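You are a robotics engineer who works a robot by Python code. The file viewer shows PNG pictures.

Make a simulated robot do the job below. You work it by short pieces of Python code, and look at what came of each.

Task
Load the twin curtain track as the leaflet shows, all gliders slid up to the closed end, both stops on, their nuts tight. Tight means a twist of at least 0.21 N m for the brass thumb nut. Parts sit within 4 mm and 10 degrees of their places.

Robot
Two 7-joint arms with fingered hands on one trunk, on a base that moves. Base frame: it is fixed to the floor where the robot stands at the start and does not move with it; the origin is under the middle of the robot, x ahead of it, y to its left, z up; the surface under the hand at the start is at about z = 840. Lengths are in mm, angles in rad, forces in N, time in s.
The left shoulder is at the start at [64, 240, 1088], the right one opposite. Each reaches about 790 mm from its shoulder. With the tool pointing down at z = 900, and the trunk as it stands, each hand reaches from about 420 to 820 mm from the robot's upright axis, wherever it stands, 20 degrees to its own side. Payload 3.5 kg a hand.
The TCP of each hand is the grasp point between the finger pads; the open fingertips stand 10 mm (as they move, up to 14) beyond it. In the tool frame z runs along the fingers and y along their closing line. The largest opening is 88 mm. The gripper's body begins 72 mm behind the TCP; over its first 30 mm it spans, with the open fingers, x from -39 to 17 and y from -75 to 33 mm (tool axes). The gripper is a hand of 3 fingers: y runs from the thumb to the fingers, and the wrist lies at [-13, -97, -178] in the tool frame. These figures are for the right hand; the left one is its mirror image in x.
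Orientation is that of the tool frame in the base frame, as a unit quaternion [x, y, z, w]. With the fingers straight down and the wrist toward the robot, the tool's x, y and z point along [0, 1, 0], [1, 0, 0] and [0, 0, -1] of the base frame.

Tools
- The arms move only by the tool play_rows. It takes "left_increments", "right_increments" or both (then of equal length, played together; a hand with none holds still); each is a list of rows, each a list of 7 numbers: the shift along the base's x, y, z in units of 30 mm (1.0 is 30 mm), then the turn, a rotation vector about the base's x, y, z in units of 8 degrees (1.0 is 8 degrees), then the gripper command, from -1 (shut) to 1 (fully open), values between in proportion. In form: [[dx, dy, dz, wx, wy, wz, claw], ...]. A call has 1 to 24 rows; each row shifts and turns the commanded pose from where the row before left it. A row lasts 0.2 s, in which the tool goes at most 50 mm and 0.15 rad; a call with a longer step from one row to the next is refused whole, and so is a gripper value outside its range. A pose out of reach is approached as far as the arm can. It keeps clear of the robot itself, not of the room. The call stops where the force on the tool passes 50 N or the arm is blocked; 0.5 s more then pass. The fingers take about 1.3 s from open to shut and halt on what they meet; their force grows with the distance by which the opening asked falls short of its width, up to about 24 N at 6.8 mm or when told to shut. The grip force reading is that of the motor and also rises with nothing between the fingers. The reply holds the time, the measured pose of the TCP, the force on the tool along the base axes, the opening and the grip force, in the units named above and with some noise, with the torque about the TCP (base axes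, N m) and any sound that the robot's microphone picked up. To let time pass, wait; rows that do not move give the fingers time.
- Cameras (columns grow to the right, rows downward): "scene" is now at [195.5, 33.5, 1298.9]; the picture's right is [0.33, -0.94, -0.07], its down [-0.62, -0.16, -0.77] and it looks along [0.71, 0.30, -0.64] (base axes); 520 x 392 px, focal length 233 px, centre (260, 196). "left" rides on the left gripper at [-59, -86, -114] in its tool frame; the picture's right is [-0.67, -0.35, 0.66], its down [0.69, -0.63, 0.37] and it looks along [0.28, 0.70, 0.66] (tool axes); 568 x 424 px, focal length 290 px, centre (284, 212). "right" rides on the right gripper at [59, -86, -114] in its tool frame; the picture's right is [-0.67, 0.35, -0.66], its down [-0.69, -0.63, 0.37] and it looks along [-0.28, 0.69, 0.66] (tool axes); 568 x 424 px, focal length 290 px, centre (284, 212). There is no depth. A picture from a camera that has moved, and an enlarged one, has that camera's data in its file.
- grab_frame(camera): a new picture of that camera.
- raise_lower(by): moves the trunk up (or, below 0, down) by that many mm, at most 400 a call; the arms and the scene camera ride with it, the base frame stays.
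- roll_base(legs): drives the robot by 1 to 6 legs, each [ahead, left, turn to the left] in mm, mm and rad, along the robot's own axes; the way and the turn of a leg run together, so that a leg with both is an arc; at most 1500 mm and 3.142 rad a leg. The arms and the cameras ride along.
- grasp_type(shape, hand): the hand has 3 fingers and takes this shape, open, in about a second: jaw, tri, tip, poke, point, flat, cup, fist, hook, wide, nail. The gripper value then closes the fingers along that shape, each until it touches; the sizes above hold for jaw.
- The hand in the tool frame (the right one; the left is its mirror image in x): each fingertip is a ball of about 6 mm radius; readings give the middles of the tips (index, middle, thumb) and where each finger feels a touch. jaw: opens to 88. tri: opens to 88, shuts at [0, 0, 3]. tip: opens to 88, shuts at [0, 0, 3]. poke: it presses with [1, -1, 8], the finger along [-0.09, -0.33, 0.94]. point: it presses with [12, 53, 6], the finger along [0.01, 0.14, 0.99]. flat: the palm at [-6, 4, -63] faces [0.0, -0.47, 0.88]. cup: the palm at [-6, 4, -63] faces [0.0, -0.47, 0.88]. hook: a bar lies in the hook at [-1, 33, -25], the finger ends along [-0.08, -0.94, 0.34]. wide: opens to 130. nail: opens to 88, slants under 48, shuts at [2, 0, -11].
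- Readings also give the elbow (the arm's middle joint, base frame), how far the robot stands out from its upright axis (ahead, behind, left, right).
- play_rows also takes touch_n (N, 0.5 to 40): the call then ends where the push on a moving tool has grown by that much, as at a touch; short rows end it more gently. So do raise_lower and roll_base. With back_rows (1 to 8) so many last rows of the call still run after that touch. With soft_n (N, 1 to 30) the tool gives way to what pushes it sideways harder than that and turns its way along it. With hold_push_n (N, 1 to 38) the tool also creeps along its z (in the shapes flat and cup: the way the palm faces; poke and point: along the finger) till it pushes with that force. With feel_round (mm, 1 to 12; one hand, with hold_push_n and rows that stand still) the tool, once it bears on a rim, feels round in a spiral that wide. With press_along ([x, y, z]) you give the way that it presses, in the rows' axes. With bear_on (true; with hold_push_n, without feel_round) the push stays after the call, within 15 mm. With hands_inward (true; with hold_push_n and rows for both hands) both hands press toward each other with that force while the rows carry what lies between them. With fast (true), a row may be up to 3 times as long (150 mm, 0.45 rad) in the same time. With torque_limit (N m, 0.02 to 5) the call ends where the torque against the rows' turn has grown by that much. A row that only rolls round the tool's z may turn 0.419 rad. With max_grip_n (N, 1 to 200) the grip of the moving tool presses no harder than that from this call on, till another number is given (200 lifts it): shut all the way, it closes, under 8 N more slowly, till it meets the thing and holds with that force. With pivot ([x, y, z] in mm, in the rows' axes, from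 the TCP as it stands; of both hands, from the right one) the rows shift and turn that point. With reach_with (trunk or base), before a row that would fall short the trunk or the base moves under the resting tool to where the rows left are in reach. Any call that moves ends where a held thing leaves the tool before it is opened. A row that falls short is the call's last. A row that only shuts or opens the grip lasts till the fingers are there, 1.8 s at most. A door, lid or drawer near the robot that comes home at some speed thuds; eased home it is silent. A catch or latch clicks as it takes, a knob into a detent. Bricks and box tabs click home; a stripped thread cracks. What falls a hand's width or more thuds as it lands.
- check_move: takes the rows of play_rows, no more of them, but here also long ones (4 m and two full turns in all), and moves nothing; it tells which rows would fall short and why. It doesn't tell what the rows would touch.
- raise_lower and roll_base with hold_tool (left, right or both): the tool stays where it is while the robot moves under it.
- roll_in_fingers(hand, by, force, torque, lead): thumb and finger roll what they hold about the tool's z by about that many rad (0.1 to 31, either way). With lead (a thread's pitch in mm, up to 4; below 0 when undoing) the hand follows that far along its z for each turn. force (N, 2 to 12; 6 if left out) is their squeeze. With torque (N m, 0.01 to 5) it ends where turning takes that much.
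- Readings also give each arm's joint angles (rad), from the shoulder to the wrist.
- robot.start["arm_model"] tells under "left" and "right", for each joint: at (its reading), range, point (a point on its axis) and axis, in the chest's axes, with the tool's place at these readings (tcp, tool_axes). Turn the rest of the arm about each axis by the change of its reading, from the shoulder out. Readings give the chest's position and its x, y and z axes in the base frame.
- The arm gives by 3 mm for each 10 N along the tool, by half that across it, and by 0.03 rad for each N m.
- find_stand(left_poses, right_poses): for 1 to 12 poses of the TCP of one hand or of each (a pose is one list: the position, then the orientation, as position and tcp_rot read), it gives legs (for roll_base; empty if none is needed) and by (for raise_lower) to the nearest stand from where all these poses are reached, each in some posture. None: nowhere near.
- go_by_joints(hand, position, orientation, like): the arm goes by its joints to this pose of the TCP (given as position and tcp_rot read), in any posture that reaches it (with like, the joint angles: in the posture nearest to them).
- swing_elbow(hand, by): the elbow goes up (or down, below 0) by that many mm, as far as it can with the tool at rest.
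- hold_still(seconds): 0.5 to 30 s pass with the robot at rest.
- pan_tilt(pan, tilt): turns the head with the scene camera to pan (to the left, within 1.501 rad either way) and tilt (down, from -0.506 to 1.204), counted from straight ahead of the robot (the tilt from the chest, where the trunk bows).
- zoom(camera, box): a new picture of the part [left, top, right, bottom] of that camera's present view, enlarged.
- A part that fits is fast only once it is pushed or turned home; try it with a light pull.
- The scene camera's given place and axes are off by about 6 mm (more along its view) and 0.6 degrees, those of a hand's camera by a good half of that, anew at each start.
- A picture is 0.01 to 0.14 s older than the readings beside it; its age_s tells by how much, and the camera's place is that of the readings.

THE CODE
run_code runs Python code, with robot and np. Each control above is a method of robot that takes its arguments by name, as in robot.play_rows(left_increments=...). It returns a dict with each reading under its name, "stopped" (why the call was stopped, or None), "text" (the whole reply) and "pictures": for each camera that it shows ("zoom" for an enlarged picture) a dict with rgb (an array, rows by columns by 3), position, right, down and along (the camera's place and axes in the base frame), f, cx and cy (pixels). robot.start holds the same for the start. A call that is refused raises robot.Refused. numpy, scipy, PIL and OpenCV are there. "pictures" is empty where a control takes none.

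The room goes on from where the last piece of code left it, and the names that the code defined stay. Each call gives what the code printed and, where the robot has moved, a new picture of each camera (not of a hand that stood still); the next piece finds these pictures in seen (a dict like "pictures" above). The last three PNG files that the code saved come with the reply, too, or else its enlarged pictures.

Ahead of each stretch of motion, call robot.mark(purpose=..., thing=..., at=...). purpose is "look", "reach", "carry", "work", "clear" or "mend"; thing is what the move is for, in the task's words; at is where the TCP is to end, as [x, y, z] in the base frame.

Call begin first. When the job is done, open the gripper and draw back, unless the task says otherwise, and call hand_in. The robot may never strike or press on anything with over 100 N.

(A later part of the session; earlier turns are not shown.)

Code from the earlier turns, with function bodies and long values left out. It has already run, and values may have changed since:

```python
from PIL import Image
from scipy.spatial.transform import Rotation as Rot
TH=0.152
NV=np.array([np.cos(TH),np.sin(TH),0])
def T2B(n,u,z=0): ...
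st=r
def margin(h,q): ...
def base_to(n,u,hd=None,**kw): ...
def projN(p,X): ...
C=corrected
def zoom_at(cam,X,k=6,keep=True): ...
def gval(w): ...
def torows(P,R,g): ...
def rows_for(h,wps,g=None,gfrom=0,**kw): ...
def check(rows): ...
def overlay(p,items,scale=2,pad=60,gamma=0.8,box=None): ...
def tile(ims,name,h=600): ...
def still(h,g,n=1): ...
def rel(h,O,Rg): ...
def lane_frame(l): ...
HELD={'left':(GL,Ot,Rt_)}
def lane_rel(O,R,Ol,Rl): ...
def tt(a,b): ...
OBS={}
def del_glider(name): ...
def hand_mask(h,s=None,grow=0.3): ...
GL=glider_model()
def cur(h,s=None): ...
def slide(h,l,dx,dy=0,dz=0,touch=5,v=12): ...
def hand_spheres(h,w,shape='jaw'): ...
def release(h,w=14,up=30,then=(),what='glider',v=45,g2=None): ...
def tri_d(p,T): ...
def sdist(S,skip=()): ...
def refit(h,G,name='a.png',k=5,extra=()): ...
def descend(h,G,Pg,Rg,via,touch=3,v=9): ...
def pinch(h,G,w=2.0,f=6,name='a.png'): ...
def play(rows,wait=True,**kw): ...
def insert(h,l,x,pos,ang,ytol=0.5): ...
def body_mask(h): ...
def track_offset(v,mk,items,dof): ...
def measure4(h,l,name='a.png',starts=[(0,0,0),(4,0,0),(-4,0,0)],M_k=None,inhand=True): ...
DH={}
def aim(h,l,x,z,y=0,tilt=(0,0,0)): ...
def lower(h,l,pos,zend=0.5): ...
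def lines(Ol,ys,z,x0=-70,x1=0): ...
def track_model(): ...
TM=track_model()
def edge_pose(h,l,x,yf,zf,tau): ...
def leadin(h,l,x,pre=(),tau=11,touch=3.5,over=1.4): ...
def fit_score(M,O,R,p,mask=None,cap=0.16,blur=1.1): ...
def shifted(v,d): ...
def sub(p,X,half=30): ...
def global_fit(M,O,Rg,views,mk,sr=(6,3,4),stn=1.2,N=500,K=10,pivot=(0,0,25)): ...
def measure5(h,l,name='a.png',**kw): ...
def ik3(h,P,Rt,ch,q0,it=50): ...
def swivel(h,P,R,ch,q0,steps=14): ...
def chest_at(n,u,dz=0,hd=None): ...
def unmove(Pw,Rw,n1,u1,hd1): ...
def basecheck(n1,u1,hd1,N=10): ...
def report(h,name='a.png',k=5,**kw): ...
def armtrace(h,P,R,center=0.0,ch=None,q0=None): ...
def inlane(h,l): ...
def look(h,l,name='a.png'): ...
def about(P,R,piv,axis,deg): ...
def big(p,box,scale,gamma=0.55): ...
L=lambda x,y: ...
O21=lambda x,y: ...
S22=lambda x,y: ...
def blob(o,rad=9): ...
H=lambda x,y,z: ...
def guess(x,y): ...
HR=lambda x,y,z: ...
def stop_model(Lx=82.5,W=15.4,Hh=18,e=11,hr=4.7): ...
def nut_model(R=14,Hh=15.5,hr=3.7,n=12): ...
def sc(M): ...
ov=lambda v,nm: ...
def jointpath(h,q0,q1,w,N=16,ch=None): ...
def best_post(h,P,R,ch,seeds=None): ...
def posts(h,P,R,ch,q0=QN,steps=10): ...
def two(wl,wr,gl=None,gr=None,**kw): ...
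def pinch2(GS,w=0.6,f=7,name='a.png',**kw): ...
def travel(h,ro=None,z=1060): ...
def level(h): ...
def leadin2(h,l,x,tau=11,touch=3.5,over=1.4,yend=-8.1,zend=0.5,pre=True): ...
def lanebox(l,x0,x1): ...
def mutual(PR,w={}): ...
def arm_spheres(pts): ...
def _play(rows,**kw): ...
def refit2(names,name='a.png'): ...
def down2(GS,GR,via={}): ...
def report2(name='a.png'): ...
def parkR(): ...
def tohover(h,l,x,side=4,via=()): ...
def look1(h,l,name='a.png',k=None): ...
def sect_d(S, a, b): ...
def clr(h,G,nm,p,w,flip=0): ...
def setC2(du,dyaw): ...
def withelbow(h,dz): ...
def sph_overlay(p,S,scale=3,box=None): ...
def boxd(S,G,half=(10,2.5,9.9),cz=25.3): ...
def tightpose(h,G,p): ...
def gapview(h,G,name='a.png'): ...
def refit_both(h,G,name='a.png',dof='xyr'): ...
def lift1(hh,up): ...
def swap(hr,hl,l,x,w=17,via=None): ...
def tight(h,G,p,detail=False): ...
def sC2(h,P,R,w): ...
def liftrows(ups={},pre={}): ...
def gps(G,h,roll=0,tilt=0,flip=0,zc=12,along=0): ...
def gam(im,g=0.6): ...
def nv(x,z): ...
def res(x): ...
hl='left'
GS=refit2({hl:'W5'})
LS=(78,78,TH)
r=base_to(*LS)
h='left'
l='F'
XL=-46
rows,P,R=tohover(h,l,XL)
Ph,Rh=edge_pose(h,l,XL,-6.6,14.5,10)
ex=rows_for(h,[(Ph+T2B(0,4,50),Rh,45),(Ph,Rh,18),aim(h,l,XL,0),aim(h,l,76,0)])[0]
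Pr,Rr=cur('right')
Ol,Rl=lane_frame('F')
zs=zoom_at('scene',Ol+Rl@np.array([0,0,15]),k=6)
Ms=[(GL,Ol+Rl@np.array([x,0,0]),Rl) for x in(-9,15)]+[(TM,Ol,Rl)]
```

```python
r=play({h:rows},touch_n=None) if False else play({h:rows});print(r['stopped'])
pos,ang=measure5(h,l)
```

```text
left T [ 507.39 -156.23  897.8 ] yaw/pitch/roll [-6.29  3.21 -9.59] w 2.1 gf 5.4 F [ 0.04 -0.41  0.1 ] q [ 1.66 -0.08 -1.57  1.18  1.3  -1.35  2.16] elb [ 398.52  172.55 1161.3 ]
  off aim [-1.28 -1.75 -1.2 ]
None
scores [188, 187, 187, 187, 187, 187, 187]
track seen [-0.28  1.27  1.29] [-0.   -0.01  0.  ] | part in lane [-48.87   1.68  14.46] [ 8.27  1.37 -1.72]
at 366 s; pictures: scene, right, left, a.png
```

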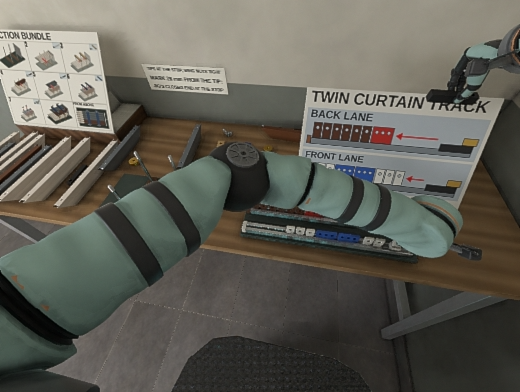

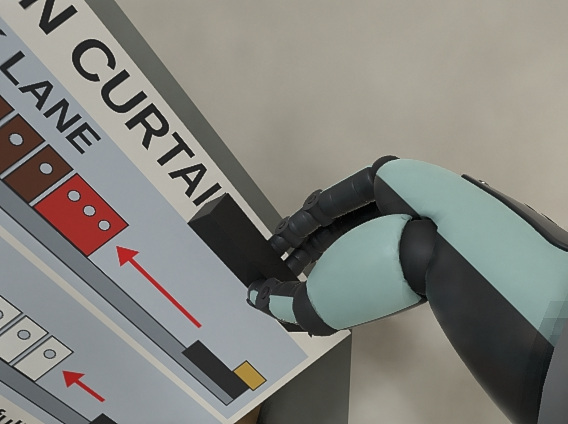

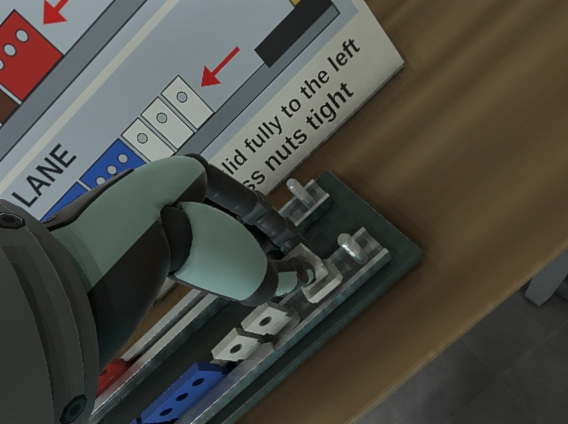

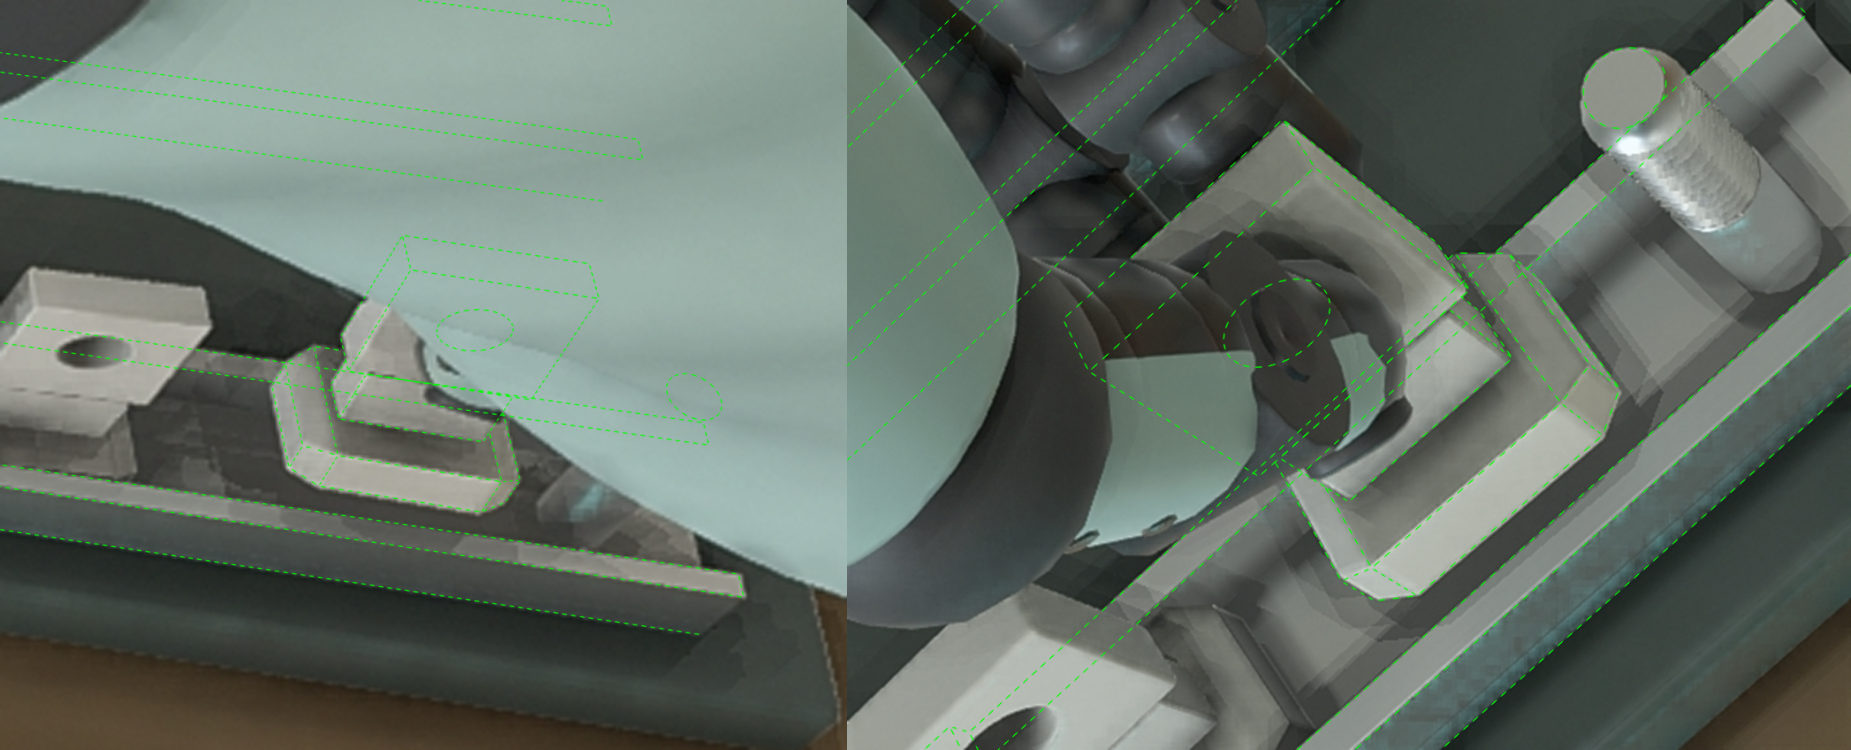

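```python
Ol,Rl=lane_frame('F');zstud=zoom_at('left',Ol+DH['left']+Rl@np.array([-75.8,0,22]),k=9)
im=Image.fromarray(zstud['rgb']).resize((568*2,424*2),Image.BICUBIC)
from PIL import ImageDraw
d=ImageDraw.Draw(im)
for z in range(0,34,2):
    u,v=projN(C(zstud),[Ol+DH['left']+Rl@np.array([-75.8,0,z])+4*Rl[:,1]*0.9+(-1.7)*Rl[:,0]*-1])[0][0]*2
    d.ellipse([u-2,v-2,u+2,v+2],fill=(255,0,0));d.text((u-28,v),str(z),fill=(255,255,0))
im.save('b.png')
r=leadin2(h,l,XL);print(r['stopped'])
look1(h,l)
```

```text
left T [ 506.94 -155.25  885.  ] yaw/pitch/roll [-4.57 -4.94 -7.33] w 2.4 gf 4.9 F [ 0.84 -0.43  0.1 ] q [ 1.66 -0.12 -1.65  1.21  1.18 -1.45  2.34] elb [ 392.14  162.6  1157.8 ]
  off aim [ 0.89 -1.37  1.41]
mean F in lane [0.24 0.08 0.3 ]
None
in lane (array([-47.33,  -1.  ,   1.9 ]), array([-0.06, -0.12,  0.1 ])) F [ 0.84 -0.43  0.1 ] gf 4.9
at 369 s; pictures: scene, left, b.png, a.png
```

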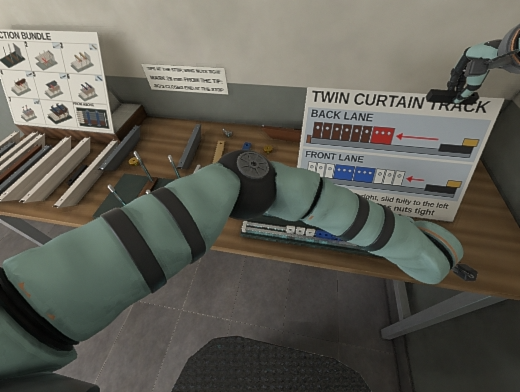

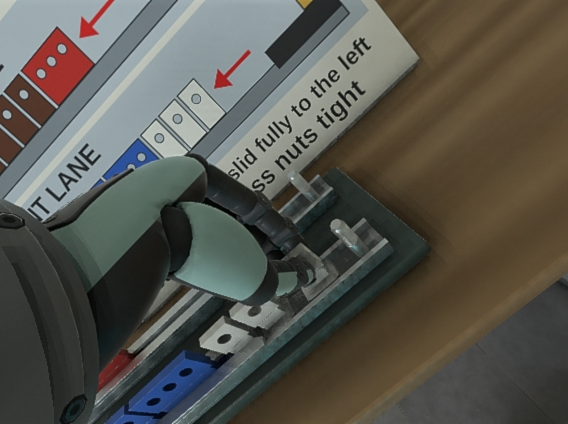

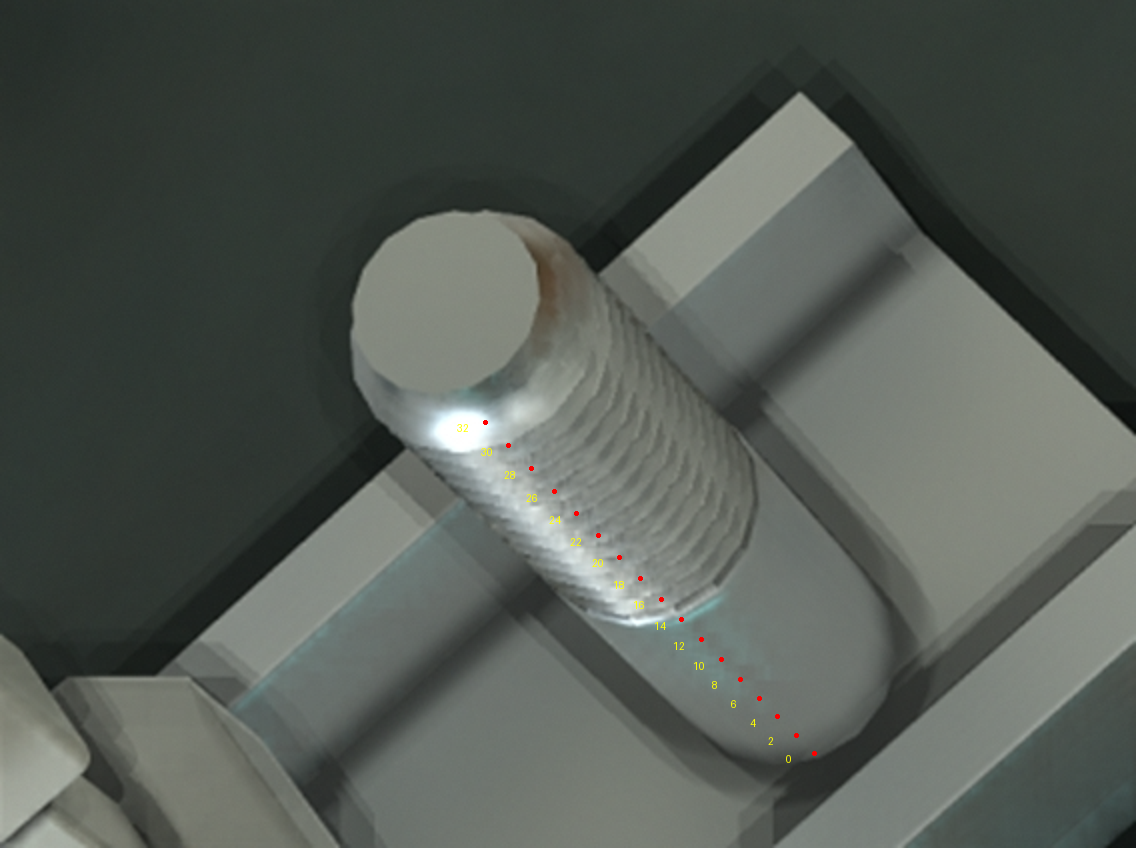

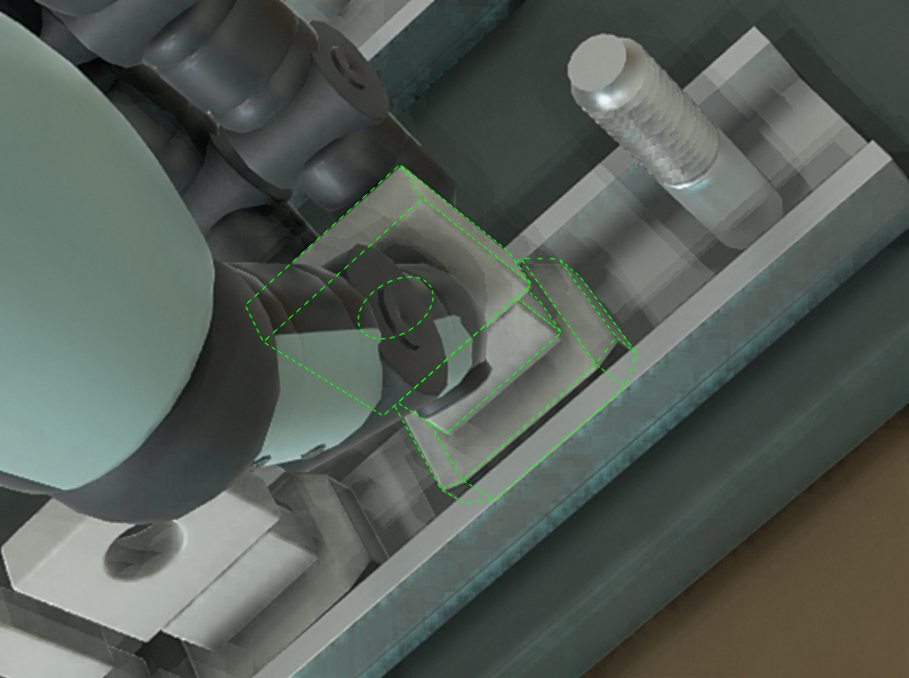

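```python
pos,ang=measure5(h,l,sr=(2,2,2),stn=0.6,N=150)
```

```text
scores [40, 40, 40, 40, 40, 40, 40]
track seen [-1.59  0.74  1.22] [0. 0. 0.] | part in lane [-45.67  -0.79   0.44] [ 1.75 -0.24 -0.04]
at 369 s; pictures: a.png
```

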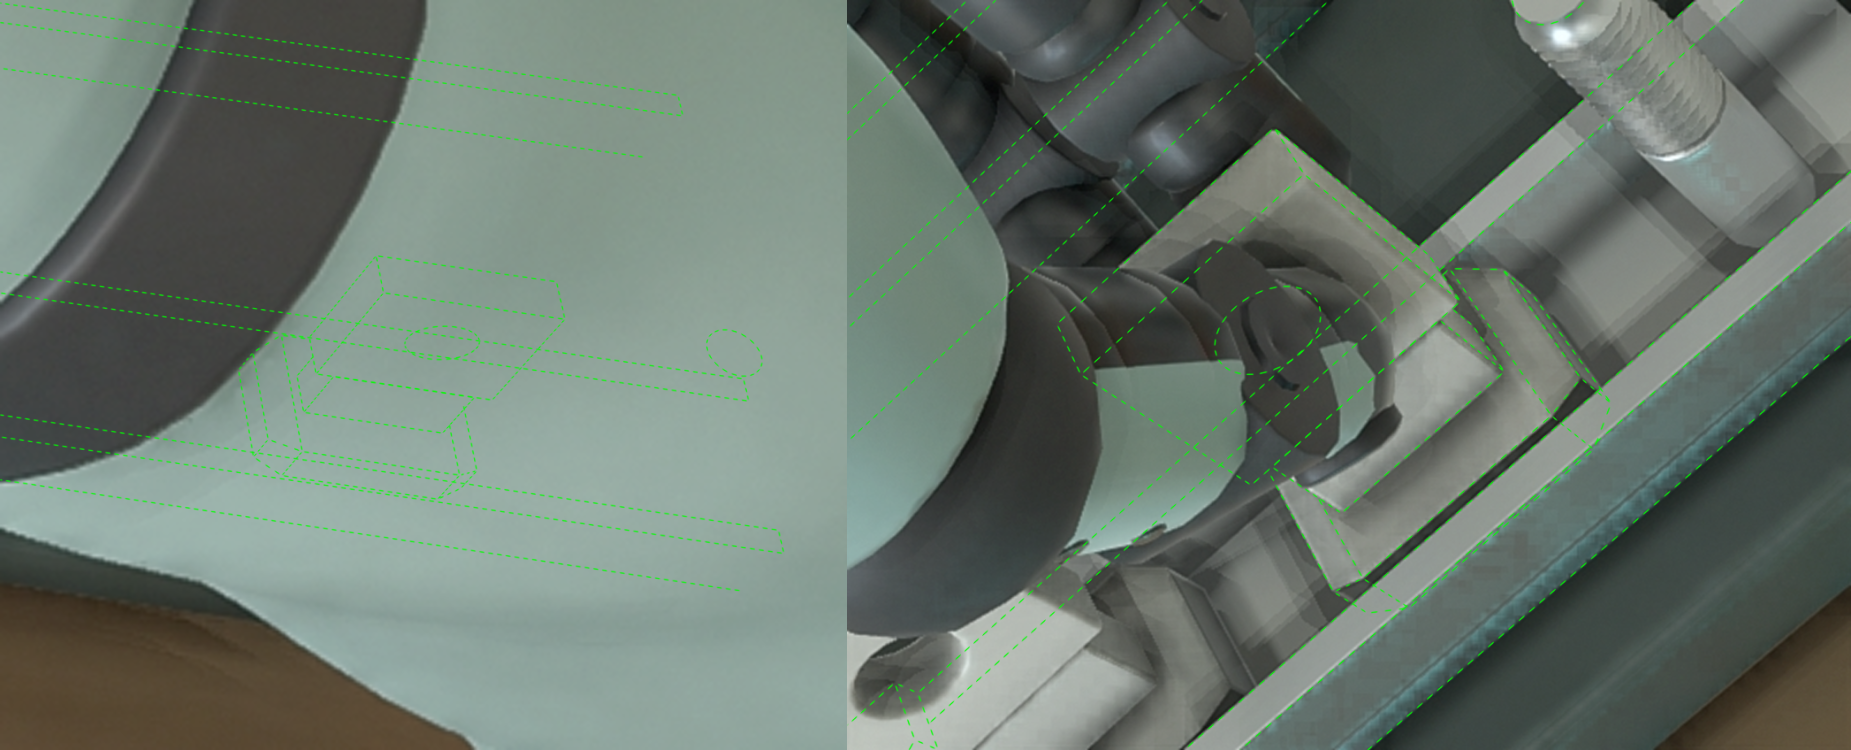

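```python
P0,R0=cur(h);Ol,Rl=lane_frame(l)
robot.mark(purpose='work',thing='white glider, pushing the front lane gliders to the closed end',at=[float(v) for v in P0+Rl@np.array([119,0,0])])
r=slide(h,l,123,dy=0.6,dz=-0.2,touch=5);print(r['stopped'])
look1(h,l,k=2.5)
```

```text
STOPPED: stopped in row 7 (left hand): the force on the tool changed by as much as was asked; the commanded pose now lies on the row's line, as far along as the tool got
left T [504.42 -99.02 885.4 ] yaw/pitch/roll [-4.41 -4.93 -7.33] w 0.9 gf 6.4 F [-0.97  0.25 -1.7 ] q [ 1.58  0.07 -1.6   1.49  1.12 -1.57  2.42] elb [ 418.01  218.53 1147.2 ]
stopped in row 7 (left hand): the force on the tool changed by as much as was asked; the commanded pose now lies on the row's line, as far along as the tool got
in lane (array([9.25, 2.69, 0.63]), array([ 1.81, -0.24, -0.05])) F [-0.97  0.25 -1.7 ] gf 6.4
at 372 s; pictures: scene, left, a.png
```

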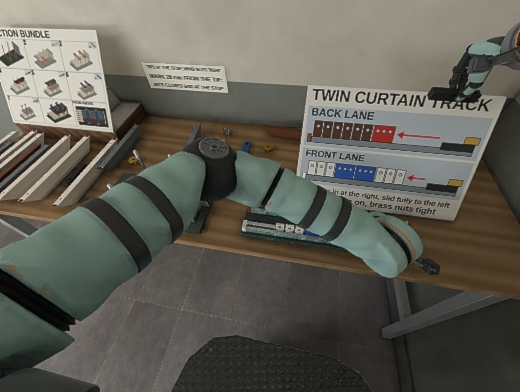

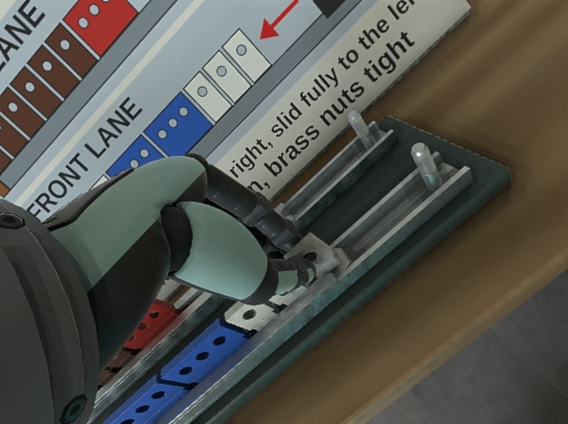

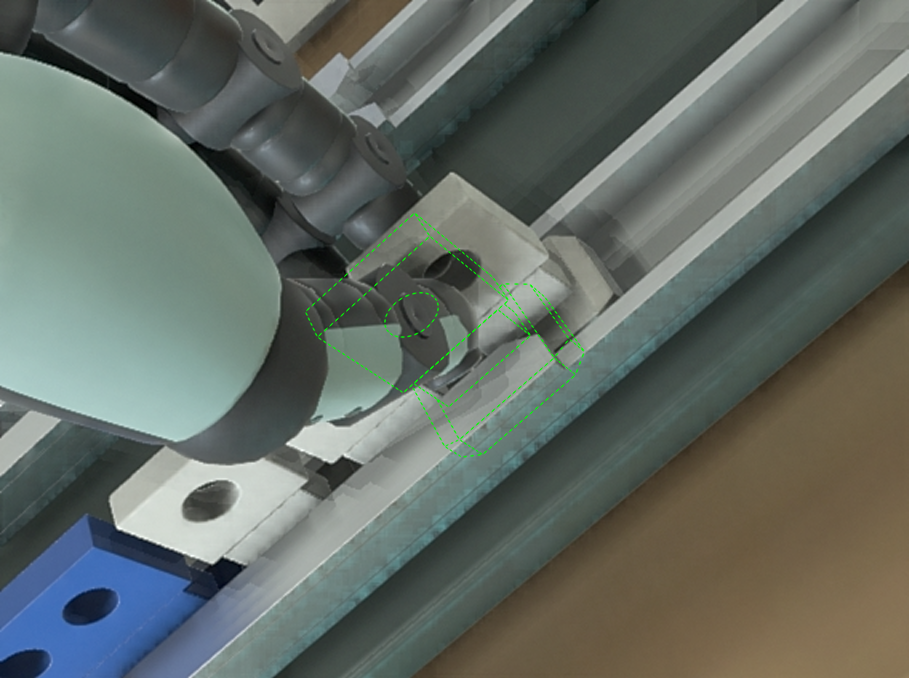

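```python
P0,R0=cur(h);Ol,Rl=lane_frame(l);mk0=hand_mask(h);mkb=body_mask(h)
zA=zoom_at(h,Ol+Rl@np.array([5,0,15]),k=4);zw=zoom_at(h,Ol-30*Rl[:,0]+30*NV,k=1.7)
dh=track_offset(zw,mkb,[(GL,Ol+Rl@np.array([x,0,0]),Rl) for x in(0,24,48)],'xyz');print(Rl.T@dh);DH[h]=dh
out=[]
for x0 in(-1,1,3):
    O1,R1=global_fit(GL,Ol+dh+Rl@np.array([x0,0,0]),Rl,[zA],mk0,sr=(2,3,2),stn=0.8,N=150);out.append((fit_score(GL,O1,R1,zA,mk0),O1,R1));print(lane_rel(O1,R1,Ol+dh,Rl))
_,O1,R1=max(out,key=lambda a:a[0])
print('tips in lane',((P0+np.array(st[h+'_fingertips'])@R0.T-Ol-dh)@Rl).round(1).tolist(),st.get(h+'_touch'))
tile([overlay(zA,[],scale=2,box=[0,0,568,424]),overlay(zA,[(GL,O1,R1),(TM,Ol+dh,Rl)],scale=2,box=[0,0,568,424])],'a.png',720)
zs=zoom_at('scene',Ol+Rl@np.array([220,0,15]),k=5)
Image.fromarray(overlay(zs,[(GL,Ol+Rl@np.array([x,0,0]),Rl) for x in(176,200,224)],scale=2,box=[0,0,520,392])).save('b.png')
```

```text
[-1.88  2.79  1.1 ]
scores [74, 72, 68, 65, 64, 63, 58]
(array([-0.49, -0.06,  1.19]), array([ 1.44,  4.2 , -3.69]))
scores [79, 76, 74, 74, 73, 73, 70]
(array([-0.52,  0.11,  2.31]), array([-0.42,  3.75, -4.15]))
scores [76, 75, 74, 58, 54, 52, 45]
(array([-0.43, -0.36,  0.78]), array([ 1.56,  4.21, -3.87]))
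tips in lane [[4.2, -7.5, 27.4], [18.2, -6.8, 26.0], [9.6, 5.9, 26.8]] [[-4.8, 3.2, -0.1], [9.3, -1.9, 2.5], [-1.9, -3.0, 2.8]]
at 372 s; pictures: a.png, b.png
```

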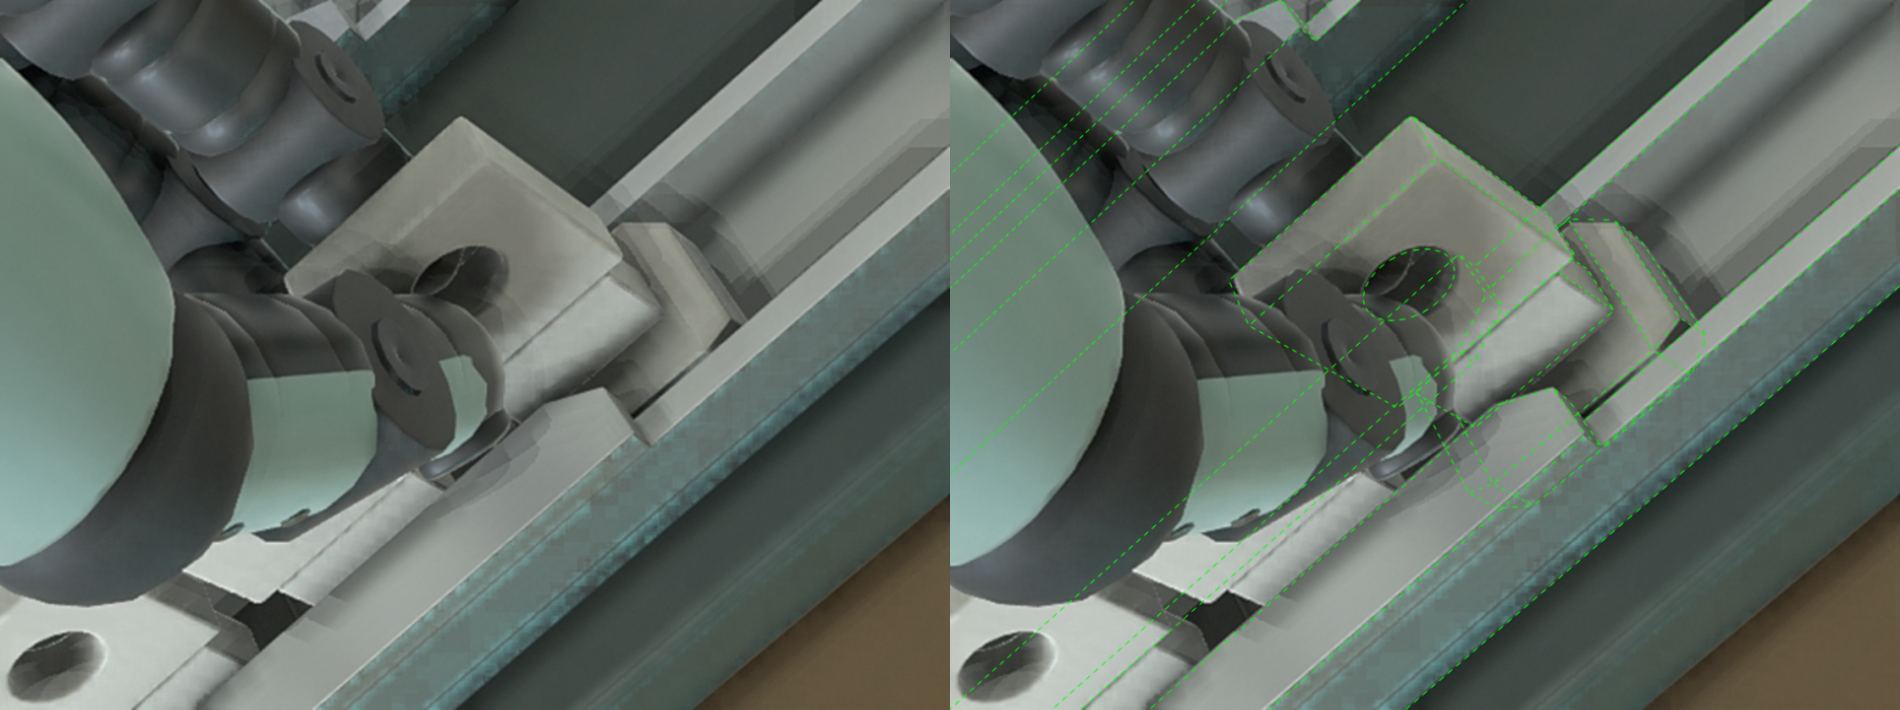

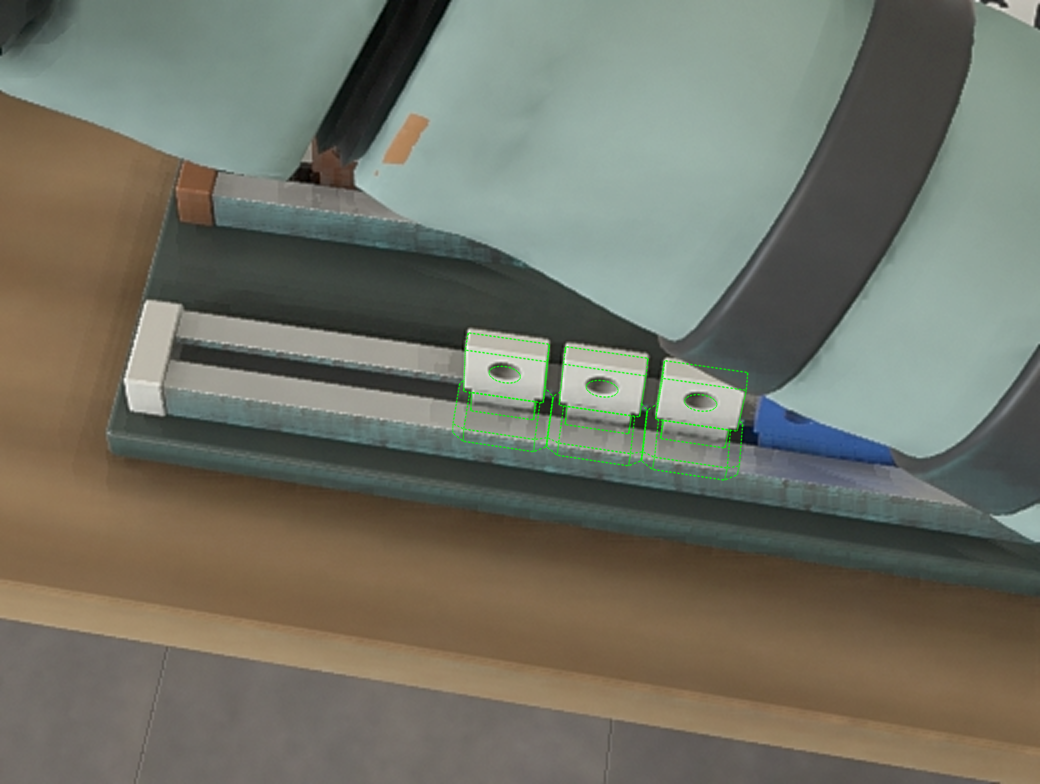

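```python
P0,R0=cur(h);d=Rl@np.array([-11.5,0.5,-7.8])
robot.mark(purpose='mend',thing='white glider wedged at the lips',at=[float(v) for v in P0+d])
rows=still(h,gval(9))+torows(np.array([P0,P0+d*0.5,P0+d]),Rot.from_matrix([R0]*3),gval(9))
r=play({h:rows},touch_n=3);print(r['stopped'])
def lanelook(h,l,x0,name='a.png',k=4,others=()):
    P0,R0=cur(h);Ol,Rl=lane_frame(l);mk0=hand_mask(h);mkb=body_mask(h)
    zA=zoom_at(h,Ol+Rl@np.array([x0,0,15]),k=k);zw=zoom_at(h,Ol+(x0-35)*Rl[:,0]+30*NV,k=1.7)
    dh=track_offset(zw,mkb,[(GL,Ol+Rl@np.array([x,0,0]),Rl) for x in(x0,x0+24,x0+48)],'xyz');print('track',Rl.T@dh);DH[h]=dh
    out=[]
    for dx in(-2,0,2):
        O1,R1=global_fit(GL,Ol+dh+Rl@np.array([x0+dx,0,0]),Rl,[zA],mk0,sr=(2,2,2),stn=0.8,N=120);out.append((fit_score(GL,O1,R1,zA,mk0),O1,R1))
    _,O1,R1=max(out,key=lambda a:a[0]);print('glider',lane_rel(O1,R1,Ol+dh,Rl))
    print('tips in lane',((P0+np.array(st[h+'_fingertips'])@R0.T-Ol-dh)@Rl).round(1).tolist(),st.get(h+'_touch'))
    Image.fromarray(overlay(zA,[(GL,O1,R1),(TM,Ol+dh,Rl)],scale=1.8,box=[0,0,568,424])).save(name);return O1,R1
O1,R1=lanelook(h,l,-0.5)
```

```text
left T [ 504.89 -111.13  878.  ] yaw/pitch/roll [-4.57 -4.94 -7.33] w 9.3 gf 0.1 F [ 0.08 -0.11 -0.5 ] q [ 1.57  0.02 -1.61  1.43  1.11 -1.55  2.4 ] elb [ 411.08  203.7  1138.1 ]
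  off aim [ 1.79  0.98 -0.43]
None
track [-0.11  1.25  0.58]
scores [51, 42, 29, 28, 28, 27, 25]
scores [53, 52, 52, 51, 46, 41, 40]
scores [54, 53, 53, 53, 53, 53, 53]
glider (array([ 0.21, -1.2 , -0.67]), array([ 0.33,  0.08, -3.69]))
tips in lane [[-8.7, -10.5, 19.7], [5.7, -12.2, 18.6], [-2.4, 9.9, 19.0]] None
at 374 s; pictures: scene, left, a.png
```

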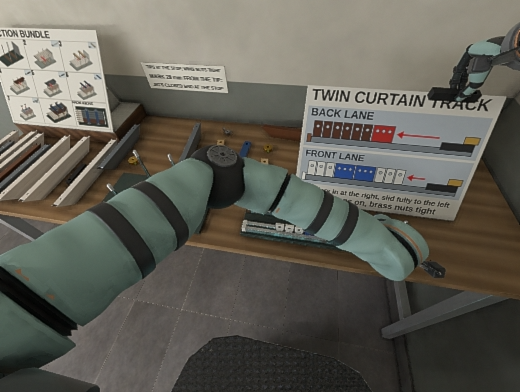

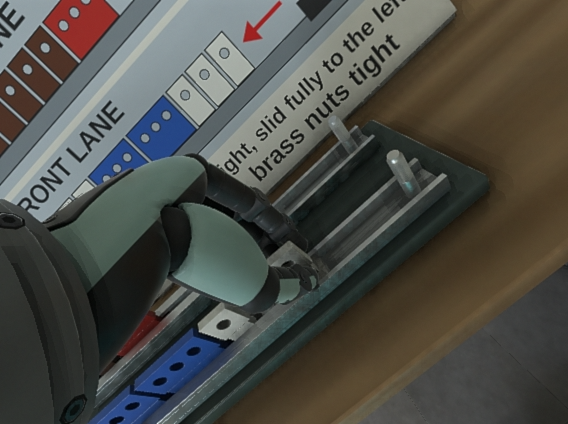

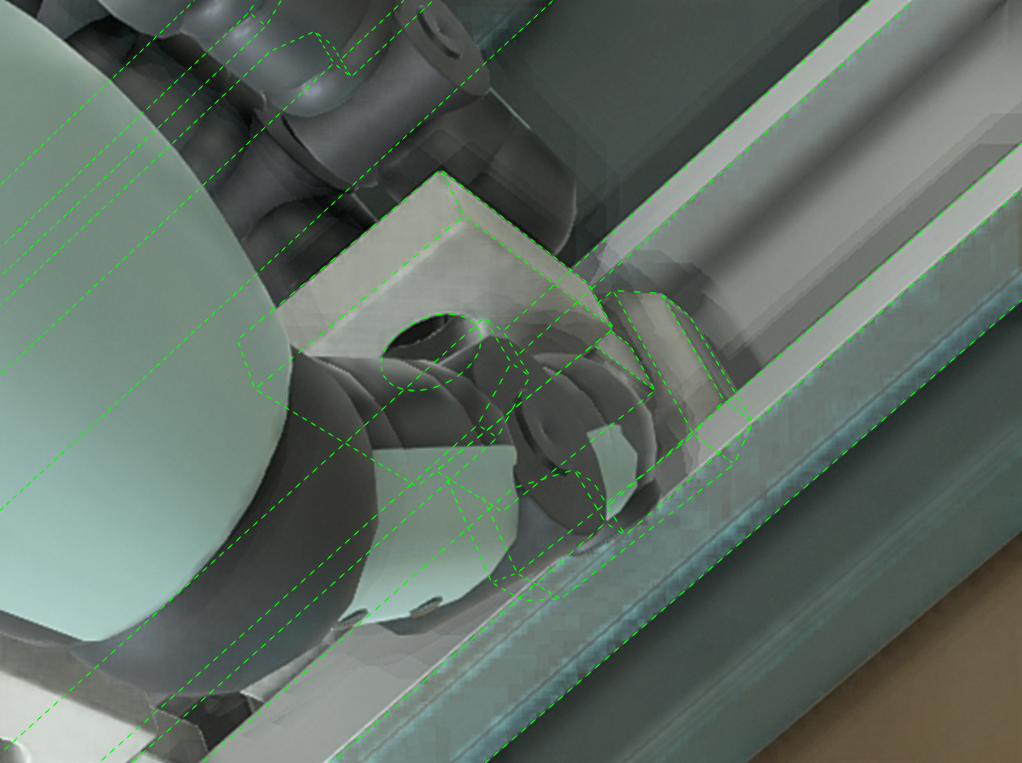

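```python
P0,R0=cur(h);d=Rl@np.array([1.6,0,0.2])
rows=torows(np.array([P0,P0+d]),Rot.from_matrix([R0]*2),gval(9))+still(h,gval(0.6))
r=play({h:rows},max_grip_n=7);print(r['stopped'])
O1,R1=lanelook(h,l,0);HELD[h]=(GL,)+rel(h,O1,R1)
```

```text
left T [ 504.7  -108.47  877.5 ] yaw/pitch/roll [-4.41 -4.93 -7.33] w 0.0 gf 7.2 F [ 0.72 -0.62  1.2 ] q [ 1.57  0.03 -1.61  1.44  1.11 -1.56  2.41] elb [ 414.17  207.99 1140.2 ]
  off aim [-0.11  0.94  0.21]
None
track [0.38 1.25 0.64]
scores [51, 50, 39, 37, 37, 36, 34]
scores [52, 50, 50, 44, 41, 41, 38]
scores [52, 52, 51, 51, 50, 50, 50]
glider (array([ 0.39, -2.84, -1.24]), array([-5.57,  0.31, -2.48]))
tips in lane [[-6.4, -5.6, 19.3], [7.7, -7.7, 18.1], [-0.1, 8.3, 17.4]] [[-4.2, 1.1, 4.1], [8.3, 0.4, 3.1], [-0.4, -5.3, 3.2]]
at 375 s; pictures: scene, left, a.png
```

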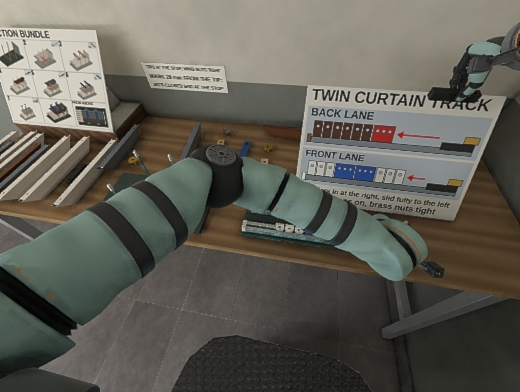

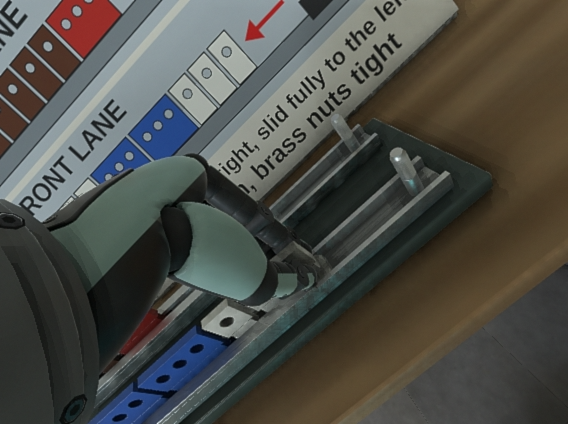

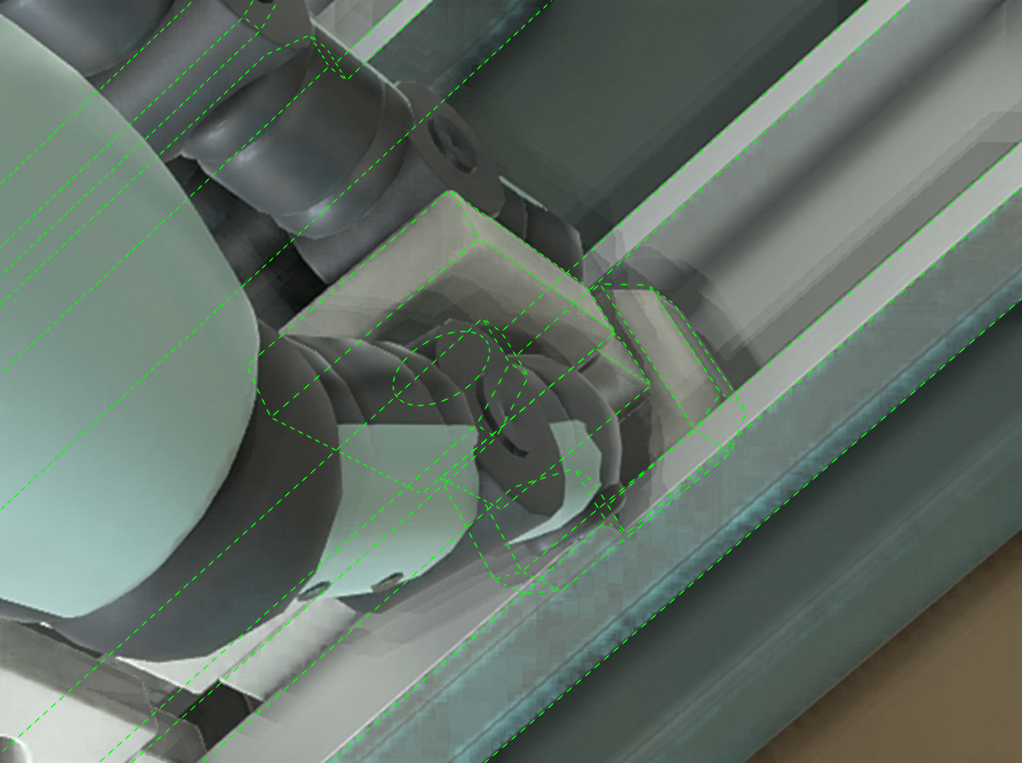

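```python
P0,R0=cur(h)
robot.mark(purpose='work',thing='white glider, pushing the front lane gliders to the closed end',at=[float(v) for v in P0+Rl@np.array([73,0,0])])
r=slide(h,l,76,dy=-0.5,dz=0.0,touch=5);print(r['stopped'])
x0=inlane(h,l)[0][0];print(x0)
O1,R1=lanelook(h,l,min(x0,73),k=3.2)
```

```text
STOPPED: stopped in row 2 (left hand): the force on the tool changed by as much as was asked; the commanded pose now lies on the row's line, as far along as the tool got
left T [ 505.1  -105.19  878.5 ] yaw/pitch/roll [-4.41 -4.93 -7.33] w 0.0 gf 6.9 F [-0.34 -1.57  0.3 ] q [ 1.57  0.04 -1.61  1.45  1.11 -1.56  2.41] elb [ 413.56  213.95 1137.6 ]
stopped in row 2 (left hand): the force on the tool changed by as much as was asked; the commanded pose now lies on the row's line, as far along as the tool got
3.6079465284119054
track [0.4 0.  0.3]
scores [52, 51, 39, 37, 34, 34, 33]
scores [53, 52, 52, 52, 51, 51, 51]
scores [12, 10, 7, 7, 7, 6, 5]
glider (array([ 0.91, -2.19, -0.03]), array([-3.43,  3.63, -4.56]))
tips in lane [[-2.5, -5.8, 19.5], [11.7, -8.4, 18.4], [4.1, 7.0, 19.7]] [[-5.3, 0.2, 2.7], [9.2, 1.3, 3.2], [0.5, -5.9, 3.4]]
at 376 s; pictures: scene, left, a.png
```

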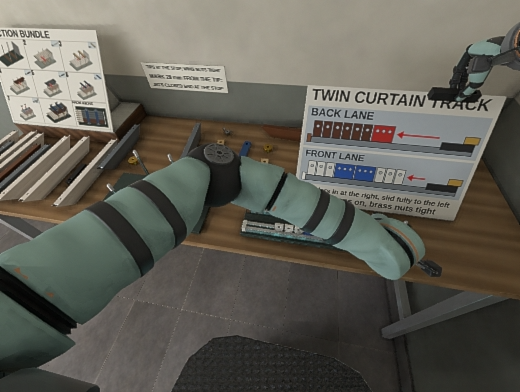

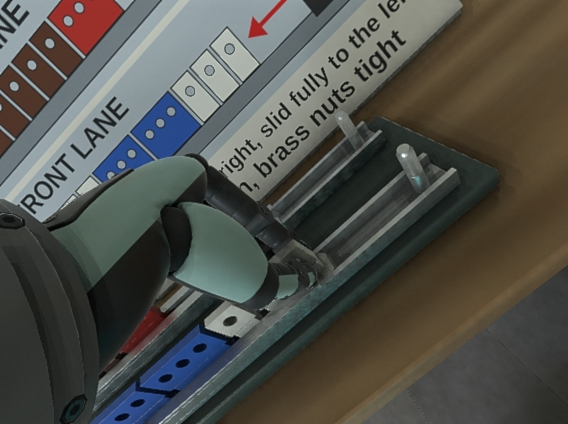

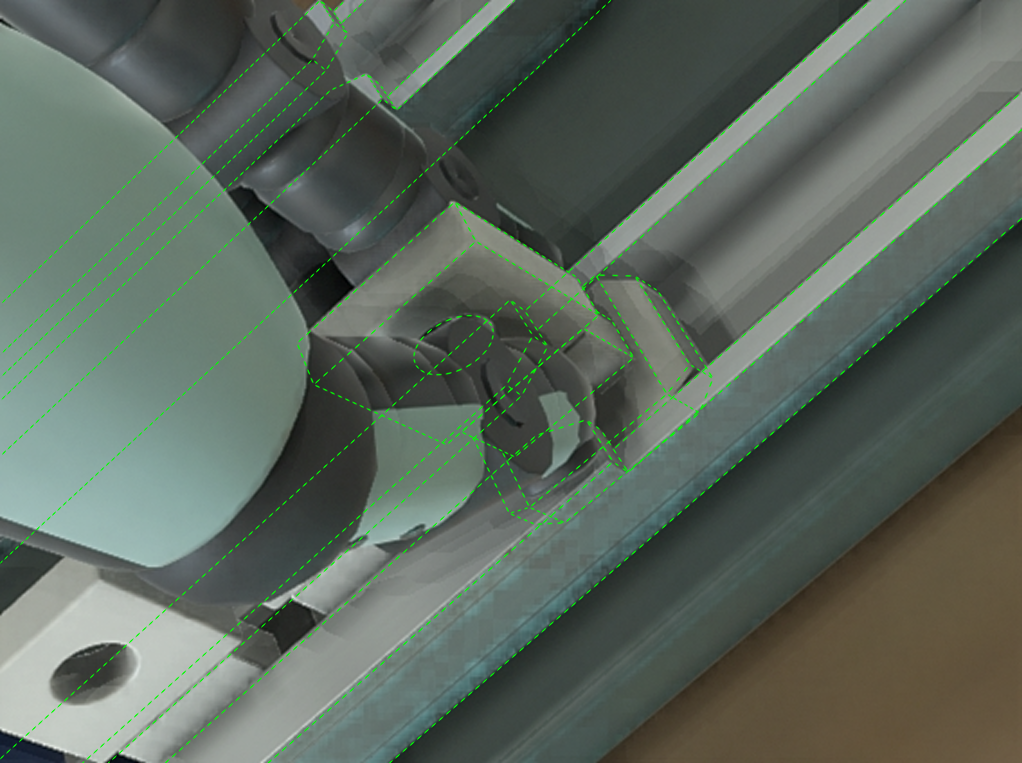

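```python
print(OBS['trackF']);print(TM.P.min(0),TM.P.max(0));print(np.unique(TM.P[:,2].round(1))[:20]);print(np.unique(TM.P[:,1].round(0)))
zs=zoom_at('left',Ol+Rl@np.array([-40,15,0]),k=2.4)
im=Image.fromarray(zs['rgb']).resize((568*2,424*2),Image.BICUBIC);d=ImageDraw.Draw(im)
for y in(12,20,25,30,35):
  for z,c in((-3,(255,0,0)),(-14.3,(0,255,255))):
    u,v=projN(C(zs),[Ol+DH['left']+Rl@np.array([-60,y,z])])[0][0]*2;d.ellipse([u-2,v-2,u+2,v+2],fill=c);d.text((u+4,v-12),str(y),fill=c)
im.save('a.png')
```

```text
(array([497.28,  82.24, 853.5 ]), array([ 13. , 205. ,  12.5]), array([[ 0.99, -0.15,  0.  ],
       [ 0.15,  0.99,  0.  ],
       [ 0.  ,  0.  ,  1.  ]]))
[-90.  -71.5  -3. ] [149.5  11.5  32.5]
[-3.   7.7  8.4  9.8 10.5 32.5]
[-72. -71. -70. -69. -68. -67. -66. -65. -64. -63. -62. -61. -60. -59. -58. -57. -56. -55. -54. -53. -52. -51. -50. -49. -48. -12. -11. -10.  -9.  -8.  -7.
  -6.  -5.  -4.  -3.  -2.  -1.  -0.   1.   2.   3.   4.   5.   6.   7.   8.   9.  10.  11.  12.]
at 376 s; pictures: a.png
```

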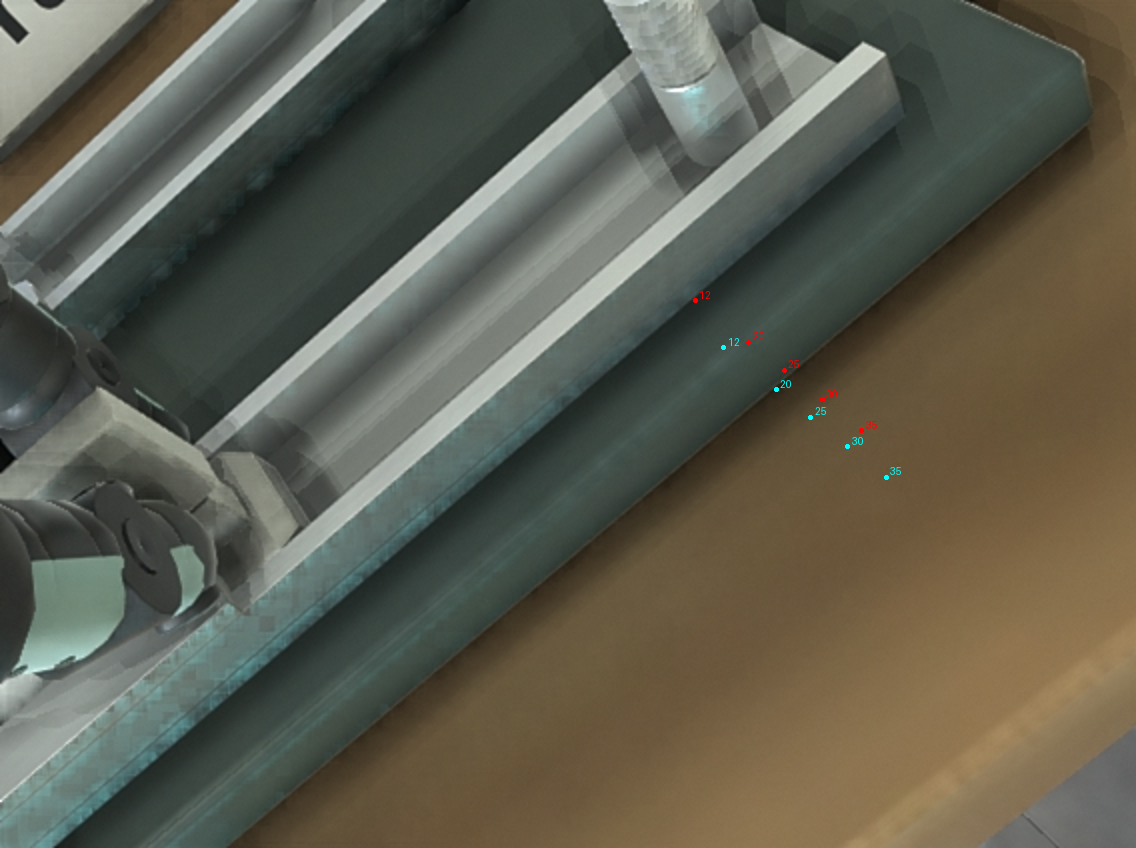

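```python
P0,R0=cur(h);Ol,Rl=lane_frame(l);Mt=np.array([9.8,13.4,3.4])
def tipto(x,y,z):return Ol+DH[h]+Rl@np.array([x,y,z])-R0@Mt
m0=Rl.T@(P0+R0@Mt-Ol-DH[h]);print(m0)
W=[(tipto(-19,m0[1],m0[2]),R0,16),(tipto(-22,1.2,16),R0,12),(tipto(-22,1.2,7),R0,8)]
rows,P,R=rows_for(h,W,g=gval(14),rnd=0.25);rows=still(h,gval(14))+rows
print([(Rl.T@(p+R0@Mt-Ol-DH[h])).round(1).tolist() for p in P]);print(check({h:rows})[:100])
robot.mark(purpose='mend',thing='white glider wedged at the lips',at=[float(v) for v in W[-1][0]])
r=play({h:rows},touch_n=3);print(r['stopped']);HELD[h]=None
O1,R1=lanelook(h,l,0.5,k=3)
```

```text
[ 10.97 -16.22  18.74]
[[11.0, -16.2, 18.7], [3.8, -16.2, 18.7], [-10.6, -16.2, 18.7], [-19.7, -11.9, 18.1], [-21.5, -1.4, 16.4], [-22.0, 1.2, 10.6], [-22.0, 1.2, 7.0]]
every row is in reach
left fingertips at the last pose, as now bent (base frame): [[508.0, -68.0, 86
left T [ 488.4  -138.25  866.1 ] yaw/pitch/roll [-4.49 -4.93 -7.32] w 14.6 gf 0.0 F [-0.28  0.14 -0.2 ] q [ 1.55 -0.09 -1.6   1.32  1.1  -1.57  2.4 ] elb [ 397.44  176.05 1123.1 ]
  off aim [-0.06 -0.59 -0.19]
None
track [-0.19 -0.15  0.22]
scores [0, 0, 0, 0, 0, 0, 0]
scores [0, 0, 0, 0, 0, 0, 0]
scores [0, 0, 0, 0, 0, 0, 0]
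glider (array([-1.5,  0. ,  0. ]), array([0., 0., 0.]))
tips in lane [[-36.4, 2.8, 8.5], [-21.8, 2.5, 6.1], [-29.4, 30.0, 7.3]] None
at 379 s; pictures: scene, left, a.png
```

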